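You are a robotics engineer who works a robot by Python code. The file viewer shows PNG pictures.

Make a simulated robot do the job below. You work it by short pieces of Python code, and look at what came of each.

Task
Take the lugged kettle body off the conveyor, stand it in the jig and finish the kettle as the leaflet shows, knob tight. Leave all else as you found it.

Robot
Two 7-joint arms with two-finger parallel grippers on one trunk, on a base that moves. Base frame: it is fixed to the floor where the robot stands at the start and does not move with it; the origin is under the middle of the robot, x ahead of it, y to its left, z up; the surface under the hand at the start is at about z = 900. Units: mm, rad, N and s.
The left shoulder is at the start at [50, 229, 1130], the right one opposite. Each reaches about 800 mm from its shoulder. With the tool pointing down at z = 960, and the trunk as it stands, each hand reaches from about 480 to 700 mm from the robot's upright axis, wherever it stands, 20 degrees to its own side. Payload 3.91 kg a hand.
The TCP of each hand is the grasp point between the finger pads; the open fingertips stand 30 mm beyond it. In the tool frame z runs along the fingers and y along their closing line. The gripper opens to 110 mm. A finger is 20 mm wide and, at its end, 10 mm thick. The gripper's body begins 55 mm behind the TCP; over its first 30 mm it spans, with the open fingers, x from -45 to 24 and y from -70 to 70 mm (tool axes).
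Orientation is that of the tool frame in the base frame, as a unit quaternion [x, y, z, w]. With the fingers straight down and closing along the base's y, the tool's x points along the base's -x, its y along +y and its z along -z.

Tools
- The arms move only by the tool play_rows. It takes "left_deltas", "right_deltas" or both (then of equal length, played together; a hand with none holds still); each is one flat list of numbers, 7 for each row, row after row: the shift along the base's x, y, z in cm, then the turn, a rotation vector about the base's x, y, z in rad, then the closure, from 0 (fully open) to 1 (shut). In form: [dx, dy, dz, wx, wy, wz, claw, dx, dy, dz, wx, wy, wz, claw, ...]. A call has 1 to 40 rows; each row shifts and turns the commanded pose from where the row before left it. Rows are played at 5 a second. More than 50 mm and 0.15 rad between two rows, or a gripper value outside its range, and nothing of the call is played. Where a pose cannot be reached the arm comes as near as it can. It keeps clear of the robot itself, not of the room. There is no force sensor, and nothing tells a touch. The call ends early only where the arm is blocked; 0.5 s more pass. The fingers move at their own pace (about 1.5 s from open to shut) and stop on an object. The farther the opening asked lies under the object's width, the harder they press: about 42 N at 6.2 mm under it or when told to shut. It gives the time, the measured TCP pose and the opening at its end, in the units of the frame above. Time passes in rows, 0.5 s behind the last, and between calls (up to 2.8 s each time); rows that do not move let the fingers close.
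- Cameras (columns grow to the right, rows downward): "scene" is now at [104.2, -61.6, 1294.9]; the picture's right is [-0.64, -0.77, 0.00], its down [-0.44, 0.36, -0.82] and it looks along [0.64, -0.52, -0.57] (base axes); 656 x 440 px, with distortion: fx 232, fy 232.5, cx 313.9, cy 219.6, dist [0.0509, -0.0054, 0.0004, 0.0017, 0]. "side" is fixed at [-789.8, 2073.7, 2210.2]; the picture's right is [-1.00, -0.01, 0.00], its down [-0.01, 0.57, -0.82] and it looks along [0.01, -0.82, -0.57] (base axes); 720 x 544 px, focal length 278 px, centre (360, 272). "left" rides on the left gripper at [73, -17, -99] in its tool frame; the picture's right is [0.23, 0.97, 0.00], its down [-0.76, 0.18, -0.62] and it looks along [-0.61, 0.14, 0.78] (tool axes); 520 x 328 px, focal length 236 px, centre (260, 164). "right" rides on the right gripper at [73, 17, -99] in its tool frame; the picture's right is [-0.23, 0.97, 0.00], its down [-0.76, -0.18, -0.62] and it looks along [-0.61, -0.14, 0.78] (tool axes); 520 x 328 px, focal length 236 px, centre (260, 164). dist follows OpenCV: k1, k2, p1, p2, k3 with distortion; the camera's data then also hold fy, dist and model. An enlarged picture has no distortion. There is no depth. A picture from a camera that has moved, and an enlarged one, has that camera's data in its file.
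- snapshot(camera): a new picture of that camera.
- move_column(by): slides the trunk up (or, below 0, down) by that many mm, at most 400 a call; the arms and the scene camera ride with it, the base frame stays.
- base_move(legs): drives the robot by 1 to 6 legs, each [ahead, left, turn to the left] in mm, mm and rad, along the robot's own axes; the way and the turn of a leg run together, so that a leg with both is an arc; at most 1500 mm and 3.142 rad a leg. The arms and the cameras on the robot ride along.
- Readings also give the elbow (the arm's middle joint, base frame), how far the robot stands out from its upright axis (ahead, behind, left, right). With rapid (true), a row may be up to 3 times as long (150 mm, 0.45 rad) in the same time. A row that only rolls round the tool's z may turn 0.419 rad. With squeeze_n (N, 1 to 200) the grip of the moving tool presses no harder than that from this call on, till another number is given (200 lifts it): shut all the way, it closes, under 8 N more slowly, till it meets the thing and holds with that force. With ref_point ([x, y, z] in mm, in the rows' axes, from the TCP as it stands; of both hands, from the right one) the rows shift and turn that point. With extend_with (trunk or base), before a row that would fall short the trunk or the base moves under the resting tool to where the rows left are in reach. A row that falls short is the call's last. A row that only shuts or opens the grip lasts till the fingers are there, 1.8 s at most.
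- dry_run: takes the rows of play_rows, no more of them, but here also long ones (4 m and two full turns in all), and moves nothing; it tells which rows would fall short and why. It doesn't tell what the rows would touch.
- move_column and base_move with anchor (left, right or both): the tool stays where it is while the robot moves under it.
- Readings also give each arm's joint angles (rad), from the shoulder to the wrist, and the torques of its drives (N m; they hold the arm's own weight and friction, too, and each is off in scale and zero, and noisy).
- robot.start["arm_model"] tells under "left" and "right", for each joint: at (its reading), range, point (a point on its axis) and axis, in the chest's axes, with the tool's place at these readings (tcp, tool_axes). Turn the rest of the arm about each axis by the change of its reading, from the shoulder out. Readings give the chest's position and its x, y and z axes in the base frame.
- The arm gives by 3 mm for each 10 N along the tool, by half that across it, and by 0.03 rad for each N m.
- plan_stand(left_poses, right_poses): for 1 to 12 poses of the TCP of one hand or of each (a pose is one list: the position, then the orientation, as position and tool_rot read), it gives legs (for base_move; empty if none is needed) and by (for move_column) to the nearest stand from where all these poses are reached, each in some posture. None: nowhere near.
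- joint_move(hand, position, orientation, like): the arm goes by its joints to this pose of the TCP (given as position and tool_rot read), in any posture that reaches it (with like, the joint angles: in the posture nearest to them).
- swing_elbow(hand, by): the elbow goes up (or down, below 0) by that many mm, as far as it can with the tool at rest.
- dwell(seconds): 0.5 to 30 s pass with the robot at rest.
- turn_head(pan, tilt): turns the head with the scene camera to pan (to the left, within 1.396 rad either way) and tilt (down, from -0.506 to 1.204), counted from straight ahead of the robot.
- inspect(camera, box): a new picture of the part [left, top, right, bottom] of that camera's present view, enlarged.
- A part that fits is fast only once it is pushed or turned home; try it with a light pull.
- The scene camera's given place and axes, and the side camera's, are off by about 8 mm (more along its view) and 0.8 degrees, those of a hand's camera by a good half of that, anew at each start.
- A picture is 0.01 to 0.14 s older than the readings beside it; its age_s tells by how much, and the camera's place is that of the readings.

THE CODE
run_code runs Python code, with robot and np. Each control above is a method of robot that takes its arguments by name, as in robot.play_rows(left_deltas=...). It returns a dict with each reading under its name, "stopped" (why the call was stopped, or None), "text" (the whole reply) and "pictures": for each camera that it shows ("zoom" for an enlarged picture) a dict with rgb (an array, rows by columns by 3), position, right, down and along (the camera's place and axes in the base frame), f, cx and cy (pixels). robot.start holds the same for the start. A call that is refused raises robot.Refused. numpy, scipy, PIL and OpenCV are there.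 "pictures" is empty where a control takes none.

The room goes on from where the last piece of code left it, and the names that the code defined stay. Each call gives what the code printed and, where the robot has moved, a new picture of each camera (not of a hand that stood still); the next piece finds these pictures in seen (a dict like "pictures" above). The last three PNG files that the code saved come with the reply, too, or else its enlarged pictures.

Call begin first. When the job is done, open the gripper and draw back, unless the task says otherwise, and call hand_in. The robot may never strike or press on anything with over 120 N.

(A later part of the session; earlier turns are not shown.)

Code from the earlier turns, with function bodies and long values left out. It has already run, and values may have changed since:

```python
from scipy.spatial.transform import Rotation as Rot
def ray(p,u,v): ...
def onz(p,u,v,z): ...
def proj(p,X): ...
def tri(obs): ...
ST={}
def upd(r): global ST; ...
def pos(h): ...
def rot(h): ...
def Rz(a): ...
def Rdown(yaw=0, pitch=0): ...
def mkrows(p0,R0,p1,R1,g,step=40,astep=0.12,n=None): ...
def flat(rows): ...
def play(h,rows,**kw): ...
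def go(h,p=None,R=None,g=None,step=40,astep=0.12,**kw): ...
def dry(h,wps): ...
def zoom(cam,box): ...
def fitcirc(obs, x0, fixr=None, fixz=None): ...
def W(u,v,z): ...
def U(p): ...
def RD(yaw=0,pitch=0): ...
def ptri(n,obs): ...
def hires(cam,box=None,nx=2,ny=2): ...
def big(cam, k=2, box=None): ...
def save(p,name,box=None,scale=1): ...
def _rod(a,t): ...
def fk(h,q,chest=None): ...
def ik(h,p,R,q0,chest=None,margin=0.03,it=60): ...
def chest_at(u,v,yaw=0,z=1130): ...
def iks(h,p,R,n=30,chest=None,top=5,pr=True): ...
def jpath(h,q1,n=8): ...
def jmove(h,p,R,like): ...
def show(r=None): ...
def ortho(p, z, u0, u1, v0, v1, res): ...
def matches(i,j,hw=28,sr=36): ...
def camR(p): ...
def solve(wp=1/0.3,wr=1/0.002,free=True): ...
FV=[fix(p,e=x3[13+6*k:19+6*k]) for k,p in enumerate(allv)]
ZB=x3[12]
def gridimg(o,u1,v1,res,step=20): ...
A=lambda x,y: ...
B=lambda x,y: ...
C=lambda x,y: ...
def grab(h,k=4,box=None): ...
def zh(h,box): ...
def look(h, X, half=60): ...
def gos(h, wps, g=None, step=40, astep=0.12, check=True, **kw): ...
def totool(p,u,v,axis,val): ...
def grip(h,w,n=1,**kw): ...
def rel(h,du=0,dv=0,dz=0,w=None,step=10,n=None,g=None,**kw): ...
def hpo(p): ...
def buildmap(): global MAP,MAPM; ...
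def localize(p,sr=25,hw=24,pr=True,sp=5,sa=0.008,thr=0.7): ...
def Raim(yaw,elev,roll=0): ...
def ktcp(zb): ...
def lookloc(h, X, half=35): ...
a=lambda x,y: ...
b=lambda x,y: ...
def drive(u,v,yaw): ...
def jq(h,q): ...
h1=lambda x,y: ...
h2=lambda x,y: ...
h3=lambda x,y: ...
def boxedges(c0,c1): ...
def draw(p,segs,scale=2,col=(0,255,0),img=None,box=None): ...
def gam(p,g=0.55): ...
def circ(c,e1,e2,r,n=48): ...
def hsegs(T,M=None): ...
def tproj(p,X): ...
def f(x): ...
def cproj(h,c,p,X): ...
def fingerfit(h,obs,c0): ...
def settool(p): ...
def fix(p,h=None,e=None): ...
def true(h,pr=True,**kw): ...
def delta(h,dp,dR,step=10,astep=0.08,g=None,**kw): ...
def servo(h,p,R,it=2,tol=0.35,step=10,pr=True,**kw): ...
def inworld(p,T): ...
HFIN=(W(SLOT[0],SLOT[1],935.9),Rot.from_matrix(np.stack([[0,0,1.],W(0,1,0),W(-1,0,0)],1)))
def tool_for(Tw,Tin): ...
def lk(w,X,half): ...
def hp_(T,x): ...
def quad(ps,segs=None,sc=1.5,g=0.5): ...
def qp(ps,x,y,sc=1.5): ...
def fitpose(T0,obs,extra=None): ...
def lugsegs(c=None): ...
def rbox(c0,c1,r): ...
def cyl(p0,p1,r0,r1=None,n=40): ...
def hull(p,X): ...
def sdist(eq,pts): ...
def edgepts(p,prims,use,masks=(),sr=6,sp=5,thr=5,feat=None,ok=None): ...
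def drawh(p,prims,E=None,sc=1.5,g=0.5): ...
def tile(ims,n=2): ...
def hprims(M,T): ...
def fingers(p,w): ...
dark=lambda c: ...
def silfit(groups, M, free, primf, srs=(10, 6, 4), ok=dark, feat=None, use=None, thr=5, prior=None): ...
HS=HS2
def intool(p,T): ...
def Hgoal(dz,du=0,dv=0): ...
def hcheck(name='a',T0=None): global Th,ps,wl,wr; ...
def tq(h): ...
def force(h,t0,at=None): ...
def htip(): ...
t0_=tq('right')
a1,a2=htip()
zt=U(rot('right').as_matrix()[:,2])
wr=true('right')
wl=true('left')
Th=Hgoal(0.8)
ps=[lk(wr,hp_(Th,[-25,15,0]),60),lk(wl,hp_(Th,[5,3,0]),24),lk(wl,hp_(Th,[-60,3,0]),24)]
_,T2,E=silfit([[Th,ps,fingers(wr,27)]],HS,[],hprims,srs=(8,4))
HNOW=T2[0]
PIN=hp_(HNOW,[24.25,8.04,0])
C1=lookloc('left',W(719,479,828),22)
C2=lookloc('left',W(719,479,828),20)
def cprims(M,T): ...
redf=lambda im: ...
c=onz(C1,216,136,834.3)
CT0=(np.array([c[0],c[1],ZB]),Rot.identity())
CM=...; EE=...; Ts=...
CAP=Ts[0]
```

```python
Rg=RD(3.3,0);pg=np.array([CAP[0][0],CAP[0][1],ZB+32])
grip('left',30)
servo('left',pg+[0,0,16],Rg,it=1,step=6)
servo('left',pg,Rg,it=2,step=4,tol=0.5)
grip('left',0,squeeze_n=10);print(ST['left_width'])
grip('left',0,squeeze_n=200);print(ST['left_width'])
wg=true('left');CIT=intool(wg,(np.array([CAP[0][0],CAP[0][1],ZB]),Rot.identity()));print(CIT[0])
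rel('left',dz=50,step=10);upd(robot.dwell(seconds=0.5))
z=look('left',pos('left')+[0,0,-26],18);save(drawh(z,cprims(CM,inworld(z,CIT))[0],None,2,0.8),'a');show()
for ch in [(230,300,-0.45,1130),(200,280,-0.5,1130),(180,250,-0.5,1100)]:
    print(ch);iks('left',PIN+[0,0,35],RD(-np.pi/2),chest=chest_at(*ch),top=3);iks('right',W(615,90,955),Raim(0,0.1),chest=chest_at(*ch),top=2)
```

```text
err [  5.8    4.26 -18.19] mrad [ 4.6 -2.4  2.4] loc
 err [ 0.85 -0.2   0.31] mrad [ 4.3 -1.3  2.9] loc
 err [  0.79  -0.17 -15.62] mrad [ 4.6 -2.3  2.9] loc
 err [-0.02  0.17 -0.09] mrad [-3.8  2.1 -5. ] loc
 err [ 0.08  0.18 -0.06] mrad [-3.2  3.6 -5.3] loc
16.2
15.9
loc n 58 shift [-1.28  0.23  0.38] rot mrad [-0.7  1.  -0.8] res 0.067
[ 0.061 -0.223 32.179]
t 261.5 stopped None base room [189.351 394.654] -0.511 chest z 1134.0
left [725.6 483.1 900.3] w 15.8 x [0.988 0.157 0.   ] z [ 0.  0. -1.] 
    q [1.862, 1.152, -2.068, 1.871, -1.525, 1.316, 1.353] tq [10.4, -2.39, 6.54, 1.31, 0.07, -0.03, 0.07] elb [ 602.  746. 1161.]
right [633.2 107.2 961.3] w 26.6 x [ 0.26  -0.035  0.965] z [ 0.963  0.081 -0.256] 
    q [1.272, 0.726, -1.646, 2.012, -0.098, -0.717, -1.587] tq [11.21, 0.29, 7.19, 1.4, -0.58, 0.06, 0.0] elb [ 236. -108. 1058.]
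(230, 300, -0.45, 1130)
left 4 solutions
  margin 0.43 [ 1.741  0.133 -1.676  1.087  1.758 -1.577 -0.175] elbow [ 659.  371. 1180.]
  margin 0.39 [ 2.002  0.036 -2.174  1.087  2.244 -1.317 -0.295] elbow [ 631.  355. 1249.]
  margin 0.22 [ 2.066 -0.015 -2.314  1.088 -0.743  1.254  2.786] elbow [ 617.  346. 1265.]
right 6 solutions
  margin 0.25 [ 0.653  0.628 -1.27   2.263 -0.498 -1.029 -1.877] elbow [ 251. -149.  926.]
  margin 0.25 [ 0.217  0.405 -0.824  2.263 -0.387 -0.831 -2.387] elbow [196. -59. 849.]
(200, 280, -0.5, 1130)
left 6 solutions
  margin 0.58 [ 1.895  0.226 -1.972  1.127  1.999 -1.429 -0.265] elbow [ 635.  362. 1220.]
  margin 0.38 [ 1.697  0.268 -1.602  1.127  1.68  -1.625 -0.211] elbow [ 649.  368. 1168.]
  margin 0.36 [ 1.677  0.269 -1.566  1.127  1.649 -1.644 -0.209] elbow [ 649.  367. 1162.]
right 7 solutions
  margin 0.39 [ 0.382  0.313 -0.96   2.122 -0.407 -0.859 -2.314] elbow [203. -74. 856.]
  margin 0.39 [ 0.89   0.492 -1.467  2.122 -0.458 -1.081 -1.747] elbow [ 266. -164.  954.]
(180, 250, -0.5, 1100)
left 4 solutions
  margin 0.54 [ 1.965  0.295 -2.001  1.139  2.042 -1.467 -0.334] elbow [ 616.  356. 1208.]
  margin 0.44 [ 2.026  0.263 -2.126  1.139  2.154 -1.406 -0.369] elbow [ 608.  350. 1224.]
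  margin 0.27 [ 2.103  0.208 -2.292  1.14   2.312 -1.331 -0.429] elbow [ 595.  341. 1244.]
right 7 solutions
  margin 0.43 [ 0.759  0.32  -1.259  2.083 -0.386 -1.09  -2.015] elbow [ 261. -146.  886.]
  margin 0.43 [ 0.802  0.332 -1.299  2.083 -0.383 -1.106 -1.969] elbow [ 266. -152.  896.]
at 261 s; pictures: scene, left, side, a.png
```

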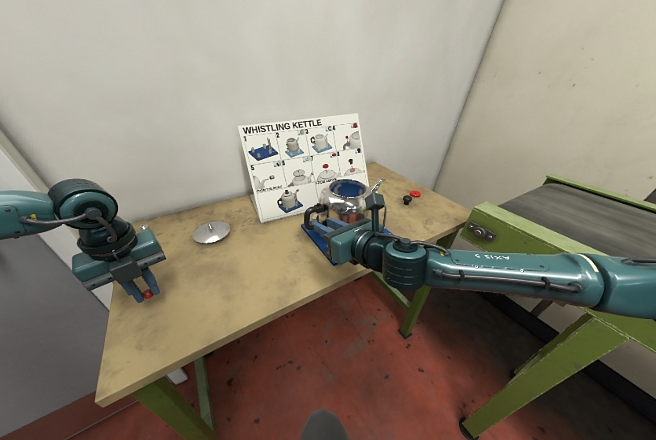

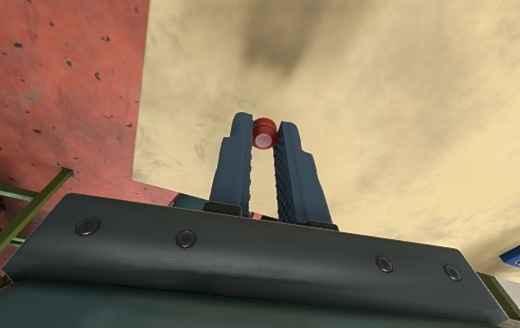

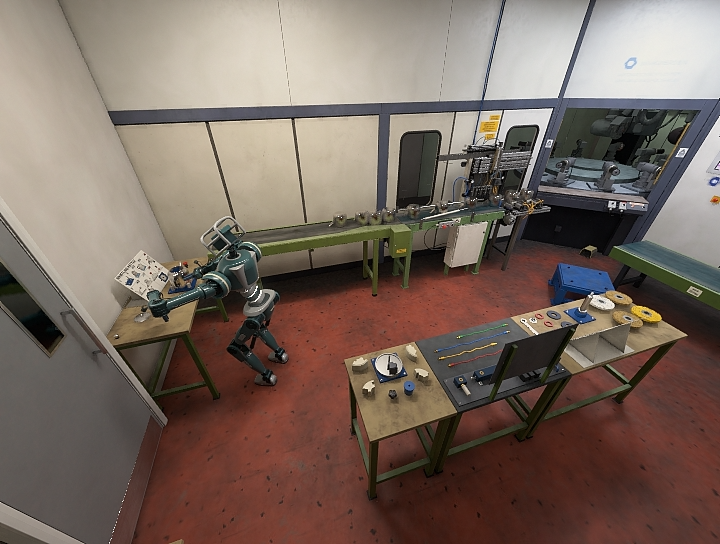

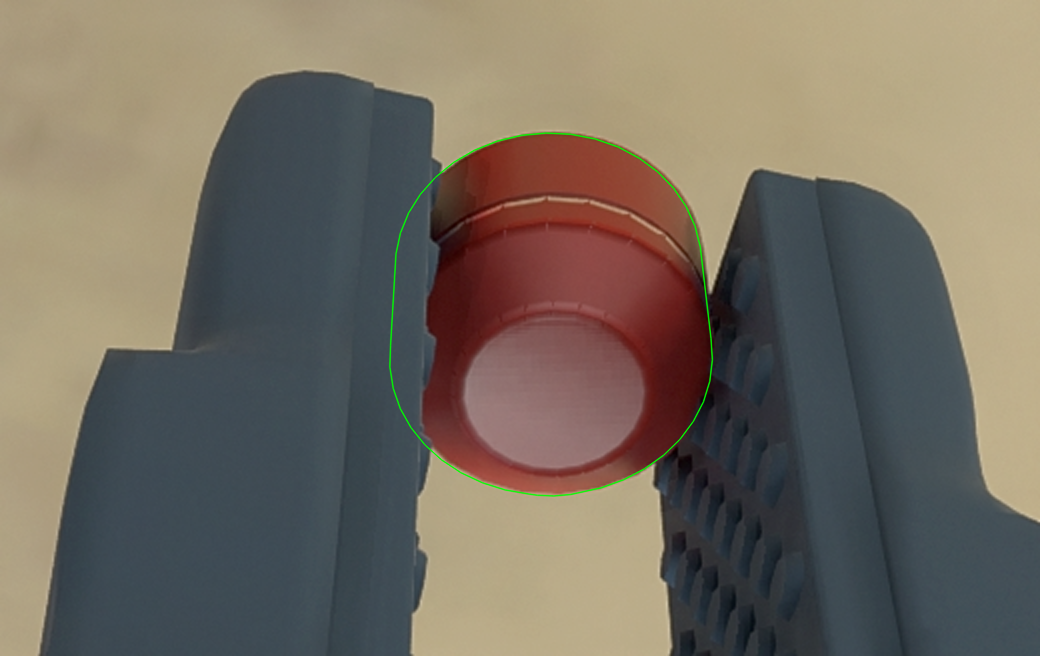

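```python
gos('left',[(W(730,450,1040),RD(np.pi/2,0))],step=30)
gos('right',[(W(605,100,960),Raim(0.05,0.12))],g=0,step=15)
def drive2(u,v,**kw):
    b=ST['robot x, y, heading'];d=Rz(-b[2]).apply(W(u,v,0)-np.array([b[0],b[1],0]))
    r=upd(robot.base_move(legs=[[float(d[0]),float(d[1]),0.]],**kw))
    if r['stopped']: print('STOPPED',r['stopped'])
drive2(195,285,anchor='right');show()
Rg=RD(np.pi/2,0);CIT=(CIT[0],Rot.from_quat([0,1,0,0]))
gos('left',[(PIN+W(0,60,75),Rg),(PIN+W(0,0,52),Rg)],step=25);upd(robot.dwell(seconds=0.6));show()
wl=true('left');wr=true('right');Tc=inworld(wl,CIT)
ps=[lk(wl,PIN+[0,0,12],28),lk(wr,PIN+[0,0,12],28)]
save(tile([drawh(p,cprims(CM,Tc)[0]+hprims(HS,HNOW)[0],None,2,0.7) for p in ps],1),'a')
```

```text
t 269.0 stopped None base room [192.998 288.352] -0.51 chest z 1132.7
left [ 736.7  338.  1040.5] w 15.8 x [ 0.006 -1.     0.006] z [ 0.002 -0.006 -1.   ] 
    q [2.065, 1.045, -1.894, 1.773, -1.312, 1.627, -0.358] tq [11.46, -2.67, 6.48, 0.31, 0.12, -0.04, 0.05] elb [ 611.  611. 1208.]
right [603.8  99.7 958.8] w 109.8 x [0.12  0.004 0.993] z [ 0.992  0.048 -0.12 ] 
    q [1.061, 0.513, -1.618, 2.143, -0.4, -1.082, -1.628] tq [9.4, -0.99, 6.15, 2.43, -0.9, -0.02, 0.02] elb [ 274. -175.  992.]
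t 272.3 stopped None base room [192.938 288.162] -0.51 chest z 1132.7
left [ 732.2   78.1 1015.4] w 15.8 x [-0.007 -1.     0.003] z [-0.    -0.003 -1.   ] 
    q [1.841, 0.236, -1.824, 1.068, -1.251, 1.536, -0.269] tq [16.9, 1.32, 5.5, 0.19, 0.13, -0.02, 0.09] elb [ 635.  364. 1210.]
right [603.7  99.5 958.6] w 109.8 x [0.122 0.006 0.993] z [ 0.991  0.049 -0.122] 
    q [1.061, 0.513, -1.62, 2.143, -0.4, -1.082, -1.628] tq [9.81, -0.34, 6.35, 2.59, -0.81, 0.05, 0.01] elb [ 274. -175.  992.]
loc n 146 shift [ 0.09 -0.74  0.38] rot mrad [ 1.1 -0.  -0.6] res 0.059
loc n 444 shift [ 0.15 -0.2  -0.19] rot mrad [-1.8  2.8 -0.5] res 0.083
at 272 s; pictures: scene, right, left, side, a.png
```

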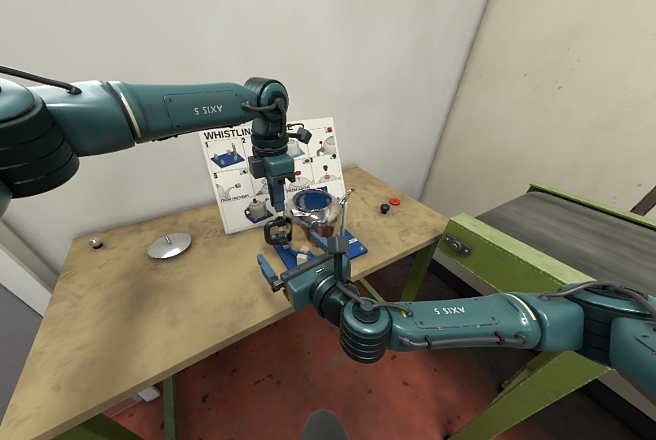

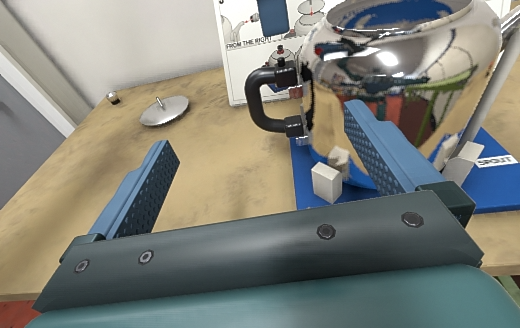

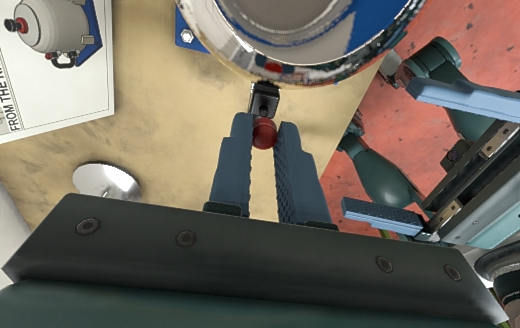

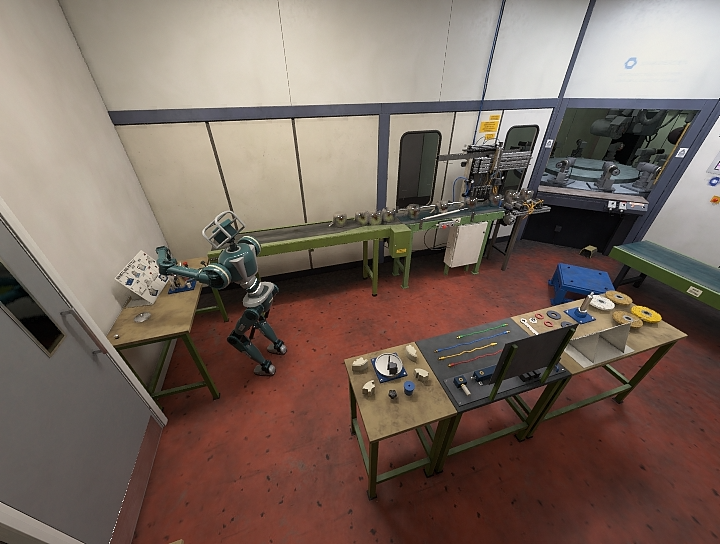

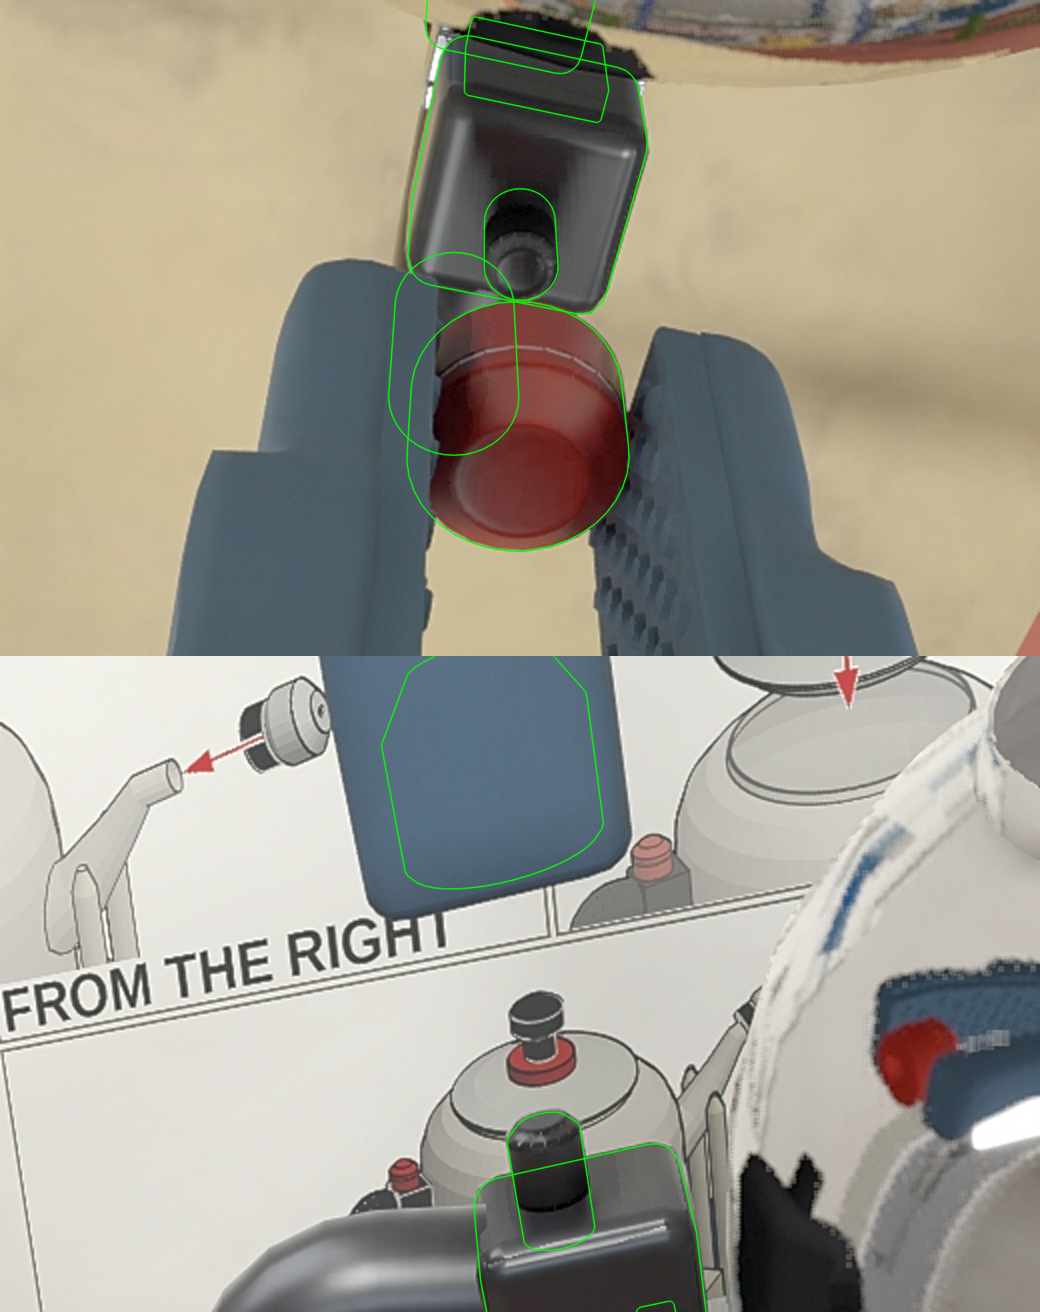

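```python
def ptool(h,x):
    w=true(h,pr=False)
    if 'e' not in w: print('NOLOC')
    return w['tcp']+w['R'].apply(x),w
def align(h,x,goal,axis,R=None,n=6,tol=0.3):
    # bring tool point x to goal; axis: direction of insertion
    axis=np.array(axis,float)
    for k in range(n):
        P,w=ptool(h,x);e=goal-P;ax=e@axis;lat=e-ax*axis
        dR=R*w['R'].inv() if R is not None else Rot.identity()
        print(' lat',U(lat).round(2),'ax',round(ax,2),'rot',round(dR.magnitude()*1000,1))
        if np.linalg.norm(lat)<tol and abs(ax)<1.2 and dR.magnitude()<0.009: return True
        g=1 if np.linalg.norm(lat)>1.5 else 0.5
        if dR.magnitude()<0.008: dR=Rot.identity()
        o=w['R'].apply(x)
        delta(h,lat*g+ax*axis-(dR.apply(o)-o),dR,step=5);upd(robot.dwell(seconds=0.5))
    return False
def push(h,x,goal,axis,steps,fmax,t0):
    axis=np.array(axis,float)
    for d in steps:
        delta(h,axis*d,Rot.identity(),step=1.5);P,w=ptool(h,x);e=P-goal;ax=e@axis;F=force(h,t0,P);fa=-F@U(axis)
        print(' step',d,'depth',round(ax,2),'lat',U(e-ax*axis).round(2),'F',F.round(1),'Fa',round(fa,1),'w',ST[h+'_width'])
        if abs(fa)>fmax: break
    return ax,fa
DN=np.array([0,0,-1.])
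align('left',CIT[0],PIN+[0,0,6],DN,Rg,n=3,tol=0.5)
ok=align('left',CIT[0],PIN+[0,0,2],DN,Rg)
t0_=np.mean([upd(robot.dwell(seconds=0.5))['left_joint torques'] for i in range(3)],0)
if ok: push('left',CIT[0],PIN,DN,[1.5]*8,8,t0_)
def cview():
    global wl,wr,ps
    wl=true('left',pr=False);wr=true('right',pr=False);Tc=inworld(wl,CIT)
    ps=[lk(wl,PIN+[0,0,0],22),lk(wr,PIN+[0,0,-10],28)]
    save(tile([drawh(p,cprims(CM,Tc)[0]+hprims(HS,HNOW)[0][:1],None,2,0.7) for p in ps],1),'a')
cview()
```

```text
lat [-0.98  0.59  0.  ] ax 16.63 rot 4.4
 lat [0.6  1.13 0.  ] ax -0.74 rot 4.5
 lat [0.01 0.12 0.  ] ax 0.1 rot 4.4
 lat [-0.04  0.12  0.  ] ax 4.01 rot 4.4
 lat [0.3  0.15 0.  ] ax -0.51 rot 4.8
 lat [0.2  0.17 0.  ] ax -0.26 rot 4.5
 step 1.5 depth -0.92 lat [0.33 0.72 0.  ] F [-0.1  0.4  0.9] Fa 0.9 w 15.8
 step 1.5 depth 0.68 lat [0.06 0.02 0.  ] F [-0.1 -0.1  0.7] Fa 0.7 w 15.8
 step 1.5 depth 1.92 lat [-0.28  0.22  0.  ] F [-0.  -0.4  0.2] Fa 0.2 w 15.8
 step 1.5 depth 3.98 lat [-0.34  0.16  0.  ] F [-0.2  0.3  0.6] Fa 0.6 w 15.8
 step 1.5 depth 5.76 lat [-0.22  0.25  0.  ] F [-0.1  0.3  0.3] Fa 0.3 w 15.8
 step 1.5 depth 6.25 lat [-0.53 -0.33  0.  ] F [0.4 0.9 2.2] Fa 2.2 w 15.8
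 step 1.5 depth 6.0 lat [-0.59 -0.27  0.  ] F [0.1 1.2 6.3] Fa 6.3 w 15.8
 step 1.5 depth 6.4 lat [-0.6  -0.21  0.  ] F [-0.2  1.7  8.4] Fa 8.4 w 15.8
at 283 s; pictures: scene, left, side, a.png
```

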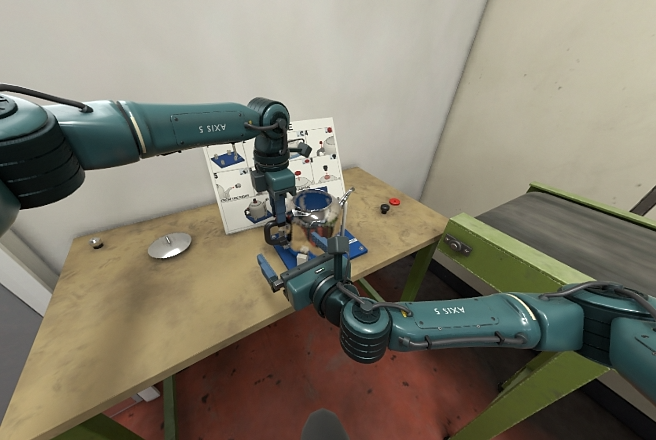

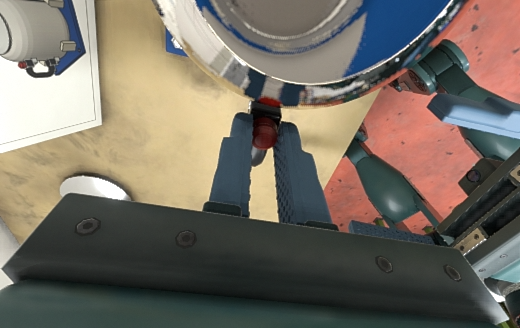

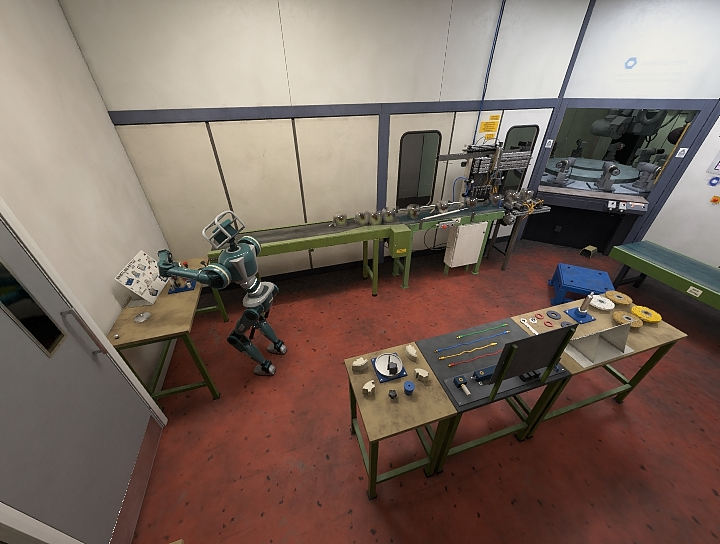

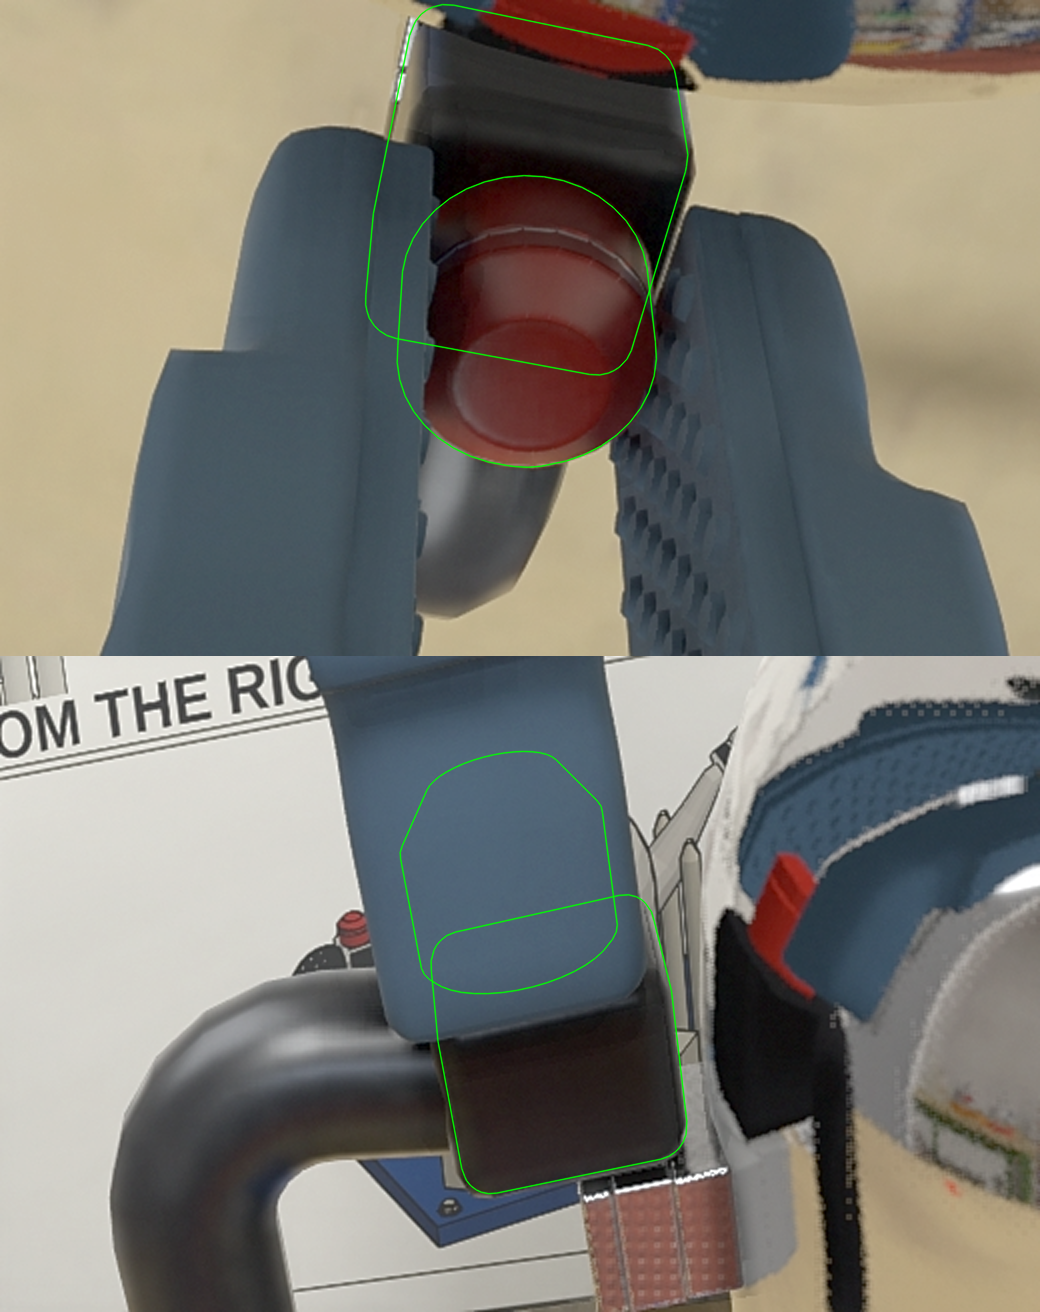

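```python
push('left',CIT[0],PIN,DN,[1.2]*4,15,t0_)
print('pull')
push('left',CIT[0],PIN,DN,[-2,-2,-1.5],30,t0_)
push('left',CIT[0],PIN,DN,[-1.2]*4,4.5,t0_)
cview()
```

```text
step 1.2 depth 6.37 lat [-0.52 -0.33  0.  ] F [-0.1  1.9  9.8] Fa 9.8 w 15.8
 step 1.2 depth 6.2 lat [-0.46 -0.22  0.  ] F [-0.2  2.3 11.7] Fa 11.7 w 15.8
 step 1.2 depth 6.33 lat [-0.63  0.19  0.  ] F [-0.5  3.1 14.9] Fa 14.9 w 15.8
 step 1.2 depth 6.43 lat [-0.57  0.41  0.  ] F [-0.1  2.4 13.8] Fa 13.8 w 15.8
pull
 step -2 depth 6.44 lat [-0.61  0.38  0.  ] F [ 0.2  1.6 11.8] Fa 11.8 w 15.8
 step -2 depth 6.57 lat [-0.65 -0.08  0.  ] F [0.1 1.4 8.9] Fa 8.9 w 15.8
 step -1.5 depth 6.26 lat [-0.37  0.03  0.  ] F [0.6 0.2 5.6] Fa 5.6 w 15.8
 step -1.2 depth 6.18 lat [-0.41  0.02  0.  ] F [0.6 0.1 4.6] Fa 4.6 w 15.8
at 286 s; pictures: scene, side, a.png
```

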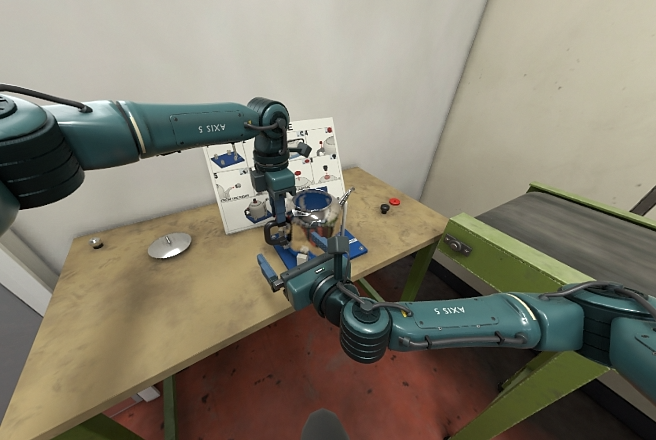

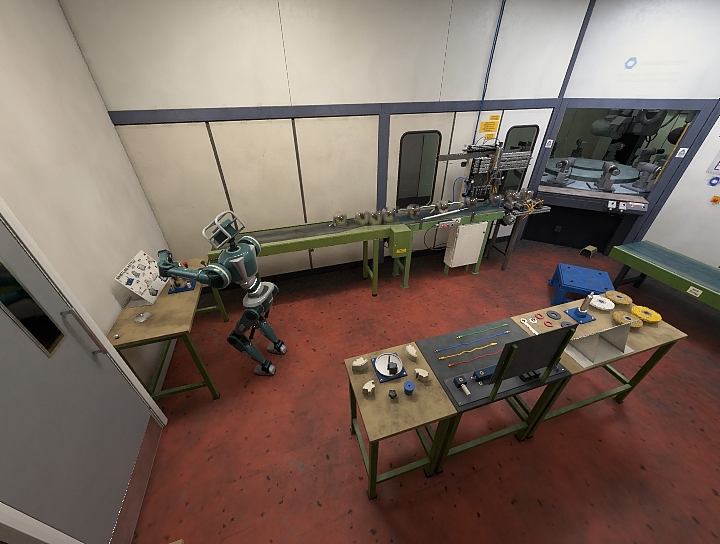

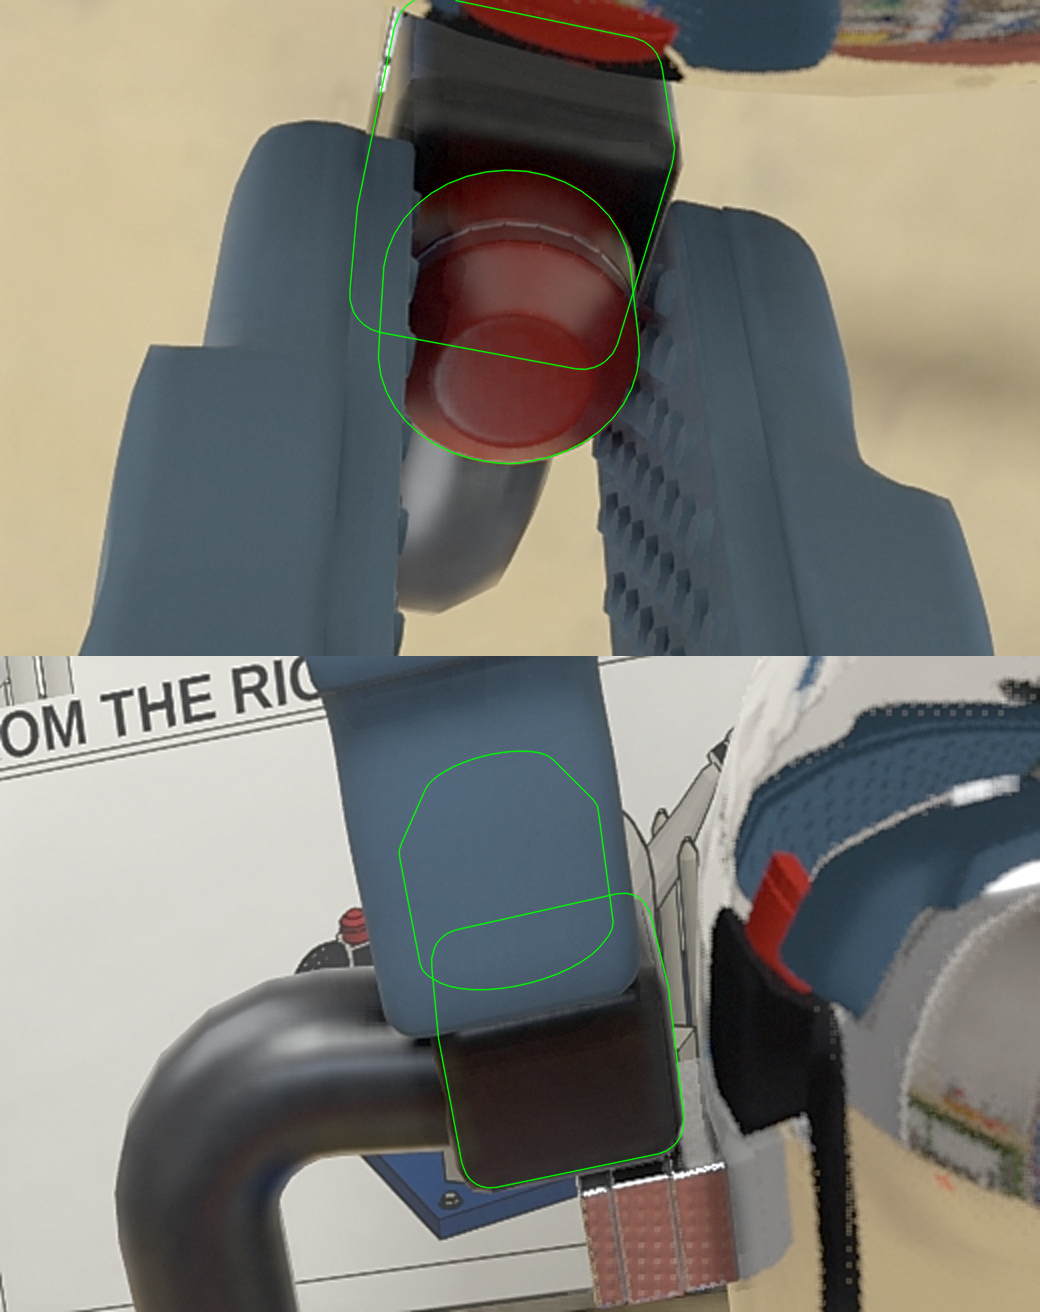

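```python
push('left',CIT[0],PIN,DN,[-1.5,-1.5],30,t0_)
push('left',CIT[0],PIN,DN,[-1.2]*3,4.5,t0_)
cview()
```

```text
step -1.5 depth 6.13 lat [-0.22 -0.18  0.  ] F [ 0.4 -0.5  1.1] Fa 1.1 w 15.8
 step -1.5 depth 5.97 lat [-0.38 -0.01  0.  ] F [ 0.6 -1.1 -3.1] Fa -3.1 w 15.8
 step -1.2 depth 4.8 lat [-0.17 -0.3   0.  ] F [ 0.2 -0.6 -3.3] Fa -3.3 w 15.8
 step -1.2 depth 4.72 lat [-0.22 -0.27  0.  ] F [-0.  -0.3 -3.2] Fa -3.2 w 15.8
 step -1.2 depth 3.15 lat [-0.2  -0.22  0.  ] F [ 0.1 -0.  -4. ] Fa -4.0 w 15.8
at 288 s; pictures: scene, left, side, a.png
```

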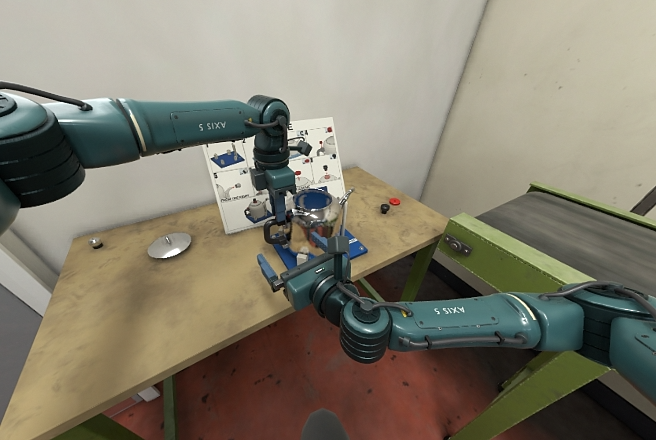

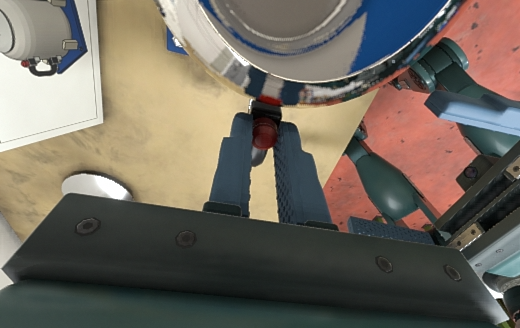

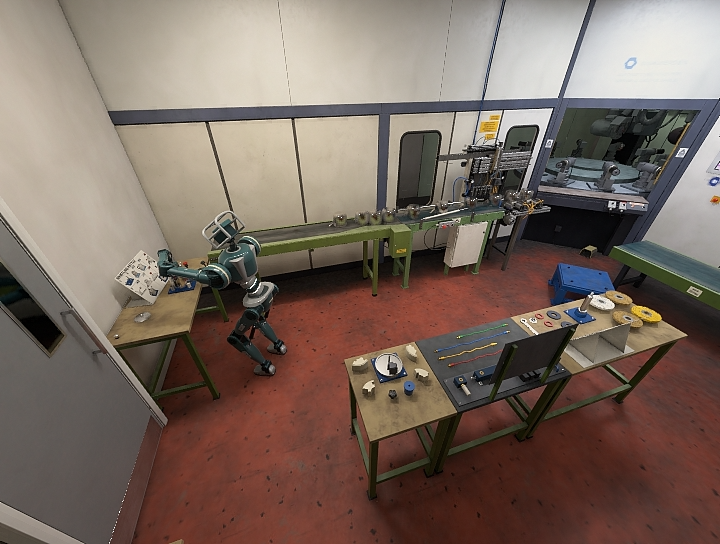

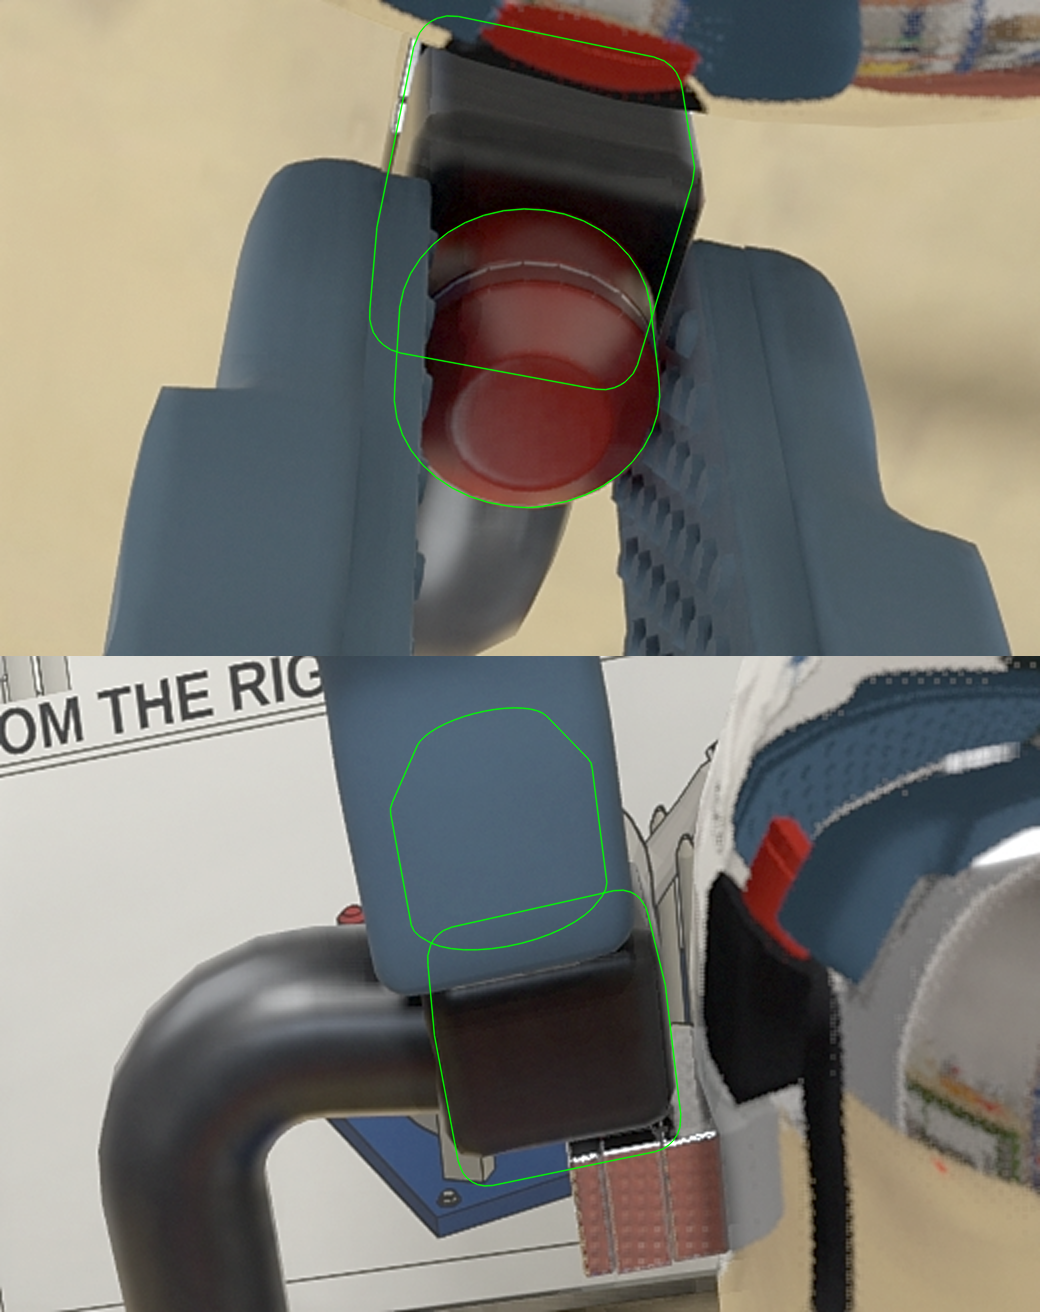

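```python
push('left',CIT[0],PIN,DN,[2,2,1],30,t0_)
grip('left',32);rel('left',dz=60,step=10)
upd(robot.dwell(seconds=0.5))
wr=true('right');z=lk(wr,PIN+[0,0,-15],45);save(gam(z,0.7),'a',scale=2)
gos('left',[(W(730,-60,1070),RD(np.pi/2,0))],g=0,step=25);upd(robot.dwell(seconds=0.6));show()
SPT=W(730,-134,977)
wl=true('left');SP1=lk(wl,SPT,25);save(SP1,'b',scale=2)
```

```text
step 2 depth 4.7 lat [0.1  0.18 0.  ] F [-0.3  1.5 -1.2] Fa -1.2 w 15.8
 step 2 depth 5.76 lat [-0.36  1.16  0.  ] F [ 0.1  1.5 -0.4] Fa -0.4 w 15.8
 step 1 depth 6.32 lat [-0.68  0.8   0.  ] F [0.1 1.8 1.1] Fa 1.1 w 15.8
loc n 403 shift [ 0.17 -0.16 -0.2 ] rot mrad [-1.9  2.8 -0.4] res 0.085
Traceback (most recent call last):
  File "code70", line 6, in <module>
    gos('left',[(W(730,-60,1070),RD(np.pi/2,0))],g=0,step=25);upd(robot.dwell(seconds=0.6));show()
    ~~~^^^^^^^^^^^^^^^^^^^^^^^^^^^^^^^^^^^^^^^^^^^^^^^^^^^^^^
  File "code24", line 9, in gos
    if 'every row' not in r['text']: raise RuntimeError(r['text'])
                                     ^^^^^^^^^^^^^^^^^^^^^^^^^^^^^
RuntimeError: left hand would fall short: row 2, 3 (row 2: the arm is stretched; short by 12.0 mm and 0.0 rad; no clear posture reaches the last pose from here; it does with the base 100.0 mm ahead and 0.0 to the left and the trunk moved by 150.0; it does with the tool turned by [-0.244, -0.471, 0.0] rad about the base axes; with extend_with the robot looks for a place from which the rows are in reach)
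at 293 s; pictures: scene, left, side, a.png
```

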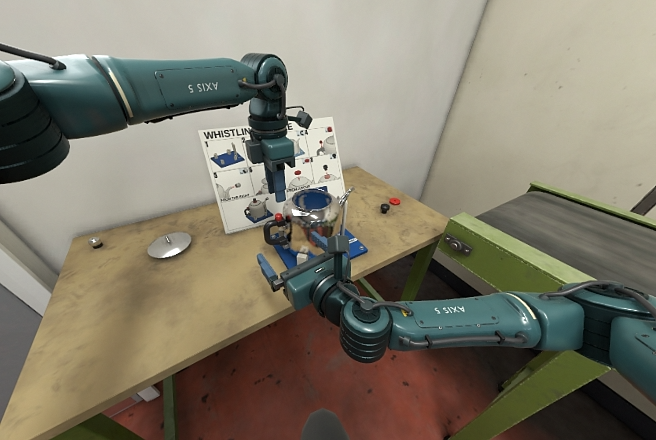

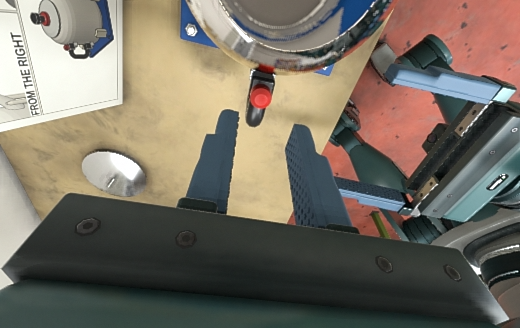

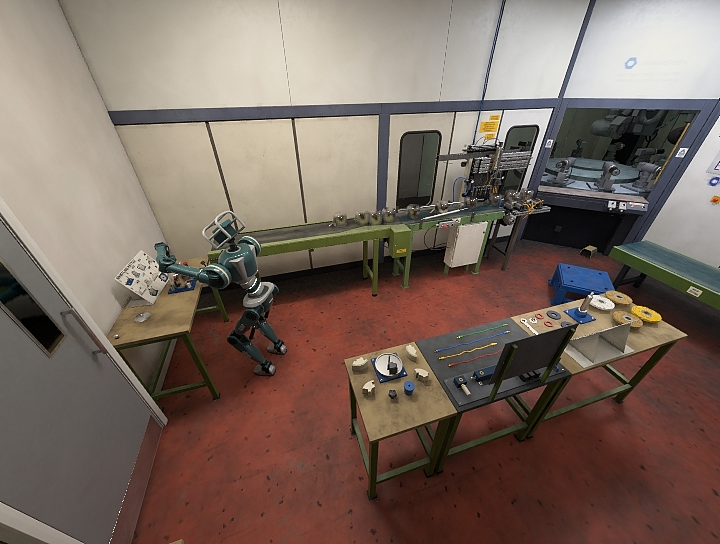

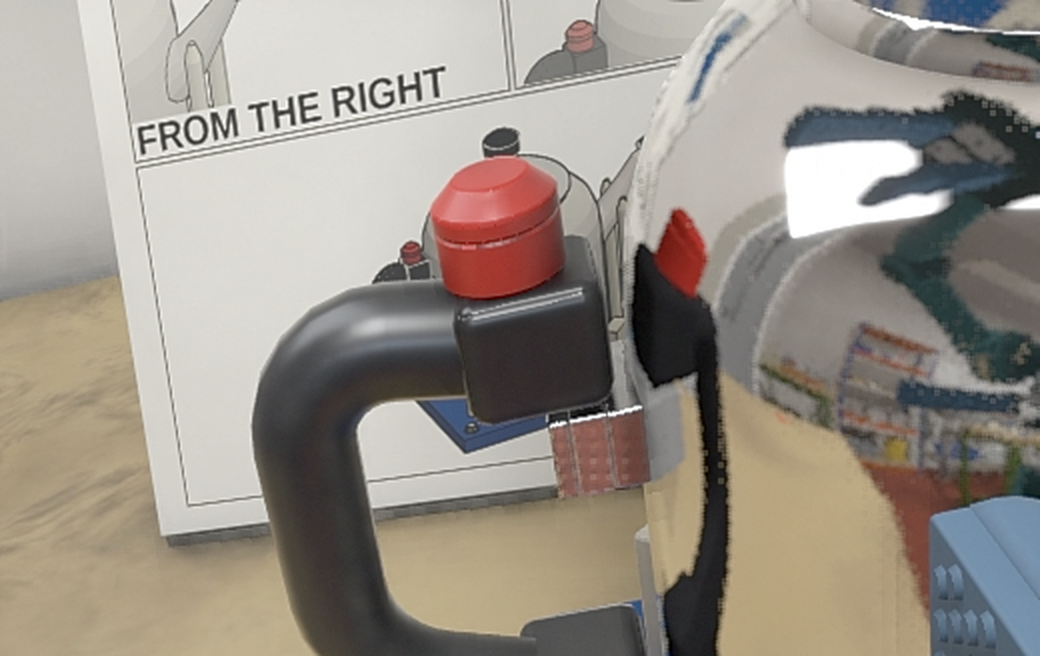

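```python
for ch in [(285,620,0.5,1130),(285,560,0.6,1090)]:
    for yaw in (0,np.pi):
        print(ch,yaw);iks('right',W(1010,493,860),RD(yaw,0),chest=chest_at(*ch),top=3)
for ch in [(230,30,0,1130),(260,30,-0.2,1130),(260,20,0.15,1130)]:
    print(ch);iks('right',W(730,-170,993),Raim(np.pi/2,0.44),chest=chest_at(*ch),top=4);iks('left',W(600,-100,1010),Raim(-0.4,0.3),chest=chest_at(*ch),top=2);iks('left',W(700,-60,1080),RD(-1.57,0.0),chest=chest_at(*ch),top=2)
```

```text
(285, 620, 0.5, 1130) 0
right 15 solutions
  margin 0.56 [ 1.378  0.792 -1.469  0.784  1.5   -1.45   0.489] elbow [ 738.  371. 1087.]
  margin 0.44 [ 1.325  0.034  1.337  0.784 -1.227 -1.563 -0.291] elbow [ 717.  561. 1059.]
  margin 0.43 [ 1.349  0.029  1.397  0.785 -1.287 -1.539 -0.298] elbow [ 718.  563. 1065.]
(285, 620, 0.5, 1130) 3.141592653589793
right 14 solutions
  margin 0.65 [ 1.512  0.786 -1.797  0.783 -1.408  1.353  0.484] elbow [ 741.  374. 1112.]
  margin 0.54 [ 1.348  0.789 -1.395  0.782 -1.693  1.472  0.486] elbow [ 737.  371. 1082.]
  margin 0.43 [ 1.38   0.026  1.474  0.783  1.777  1.507 -0.306] elbow [ 719.  564. 1073.]
(285, 560, 0.6, 1090) 0
right 13 solutions
  margin 0.62 [ 1.672  0.864 -1.948  0.926  1.807 -1.373  0.626] elbow [ 759.  336. 1104.]
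  margin 0.50 [ 1.538  0.885 -1.664  0.926 -1.516  1.463 -2.503] elbow [ 758.  331. 1081.]
  margin 0.45 [ 1.395  0.88  -1.368  0.926 -1.7    1.557 -2.506] elbow [ 757.  331. 1057.]
(285, 560, 0.6, 1090) 3.141592653589793
right 15 solutions
  margin 0.59 [ 1.608  0.877 -1.811  0.925 -1.423  1.417  0.634] elbow [ 759.  333. 1093.]
  margin 0.43 [ 1.36   0.874 -1.294  0.925 -1.747  1.58   0.632] elbow [ 756.  332. 1051.]
  margin 0.41 [ 1.333  0.868 -1.236  0.924 -1.784  1.599  0.627] elbow [ 756.  333. 1046.]
(230, 30, 0, 1130)
right 18 solutions
  margin 0.82 [ 1.196  1.012 -1.208  1.49  -0.687  1.187 -1.35 ] elbow [ 450. -452. 1071.]
  margin 0.79 [ 1.588  1.029 -1.774  1.49  -0.377  1.079 -1.551] elbow [ 457. -454. 1129.]
  margin 0.74 [ 1.011  0.955 -0.923  1.49  -0.845  1.27  -1.257] elbow [ 449. -443. 1038.]
  margin 0.72 [ 0.976  0.939 -0.866  1.49  -0.879  1.291 -1.239] elbow [ 449. -440. 1031.]
left 8 solutions
  margin 0.34 [ 0.781 -0.059 -1.346  2.123 -0.343 -1.67  -2.138] elbow [500. 221. 914.]
  margin 0.31 [ 1.703 -0.095 -1.867  2.123  0.313 -1.686 -1.183] elbow [ 585.  211. 1165.]
left 4 solutions
  margin 0.27 [ 2.072 -0.127 -1.864  1.067  2.175 -1.528 -0.465] elbow [ 550.  201. 1271.]
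  margin 0.24 [ 2.152 -0.157 -2.     1.066 -0.816  1.46   2.621] elbow [ 538.  193. 1290.]
(260, 30, -0.2, 1130)
right 17 solutions
  margin 0.78 [ 1.249  0.756 -1.246  1.415 -0.741  1.227 -1.328] elbow [ 448. -445. 1061.]
  margin 0.74 [ 1.619  0.765 -1.826  1.415 -0.318  1.087 -1.588] elbow [ 456. -448. 1136.]
  margin 0.69 [ 1.108  0.706 -1.012  1.415 -0.902  1.314 -1.243] elbow [ 447. -434. 1029.]
  margin 0.69 [ 1.103  0.704 -1.003  1.415 -0.908  1.318 -1.24 ] elbow [ 447. -433. 1028.]
left 6 solutions
  margin 0.24 [ 0.236 -0.154 -1.125  2.278 -0.792 -1.563 -2.573] elbow [419. 165. 837.]
  margin 0.24 [ 0.382 -0.09  -1.187  2.278 -0.716 -1.675 -2.454] elbow [464. 175. 848.]
left 2 solutions
  margin 0.17 [ 1.748  0.201 -1.356  1.46   1.721 -1.836 -0.073] elbow [ 659.  226. 1188.]
  margin 0.17 [ 2.489 -0.043 -2.396  1.46  -0.43   1.183  2.594] elbow [ 544.  178. 1367.]
(260, 20, 0.15, 1130)
right 14 solutions
  margin 0.74 [ 1.394  1.369 -1.544  1.777 -0.501  1.006 -1.45 ] elbow [ 468. -483. 1116.]
  margin 0.74 [ 1.513  1.368 -1.682  1.777 -0.467  0.994 -1.476] elbow [ 469. -483. 1123.]
  margin 0.74 [ 0.618  1.256 -0.604  1.777 -0.778  1.142 -1.243] elbow [ 462. -476. 1052.]
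  margin 0.74 [ 0.606  1.25  -0.586  1.777 -0.786  1.147 -1.237] elbow [ 462. -475. 1051.]
left 4 solutions
  margin 0.26 [ 0.84  -0.137 -1.471  2.131 -0.29  -1.679 -2.075] elbow [510. 227. 928.]
  margin 0.20 [ 0.463 -0.205 -1.311  2.131 -0.506 -1.527 -2.433] elbow [424. 193. 864.]
left 2 solutions
  margin 0.16 [ 1.814 -0.242 -1.401  1.061  1.726 -1.78  -0.381] elbow [ 573.  204. 1205.]
  margin 0.12 [ 2.2   -0.286 -1.973  1.061 -0.755  1.437  2.581] elbow [ 529.  186. 1296.]
at 293 s; pictures: none, as the robot has not moved
```

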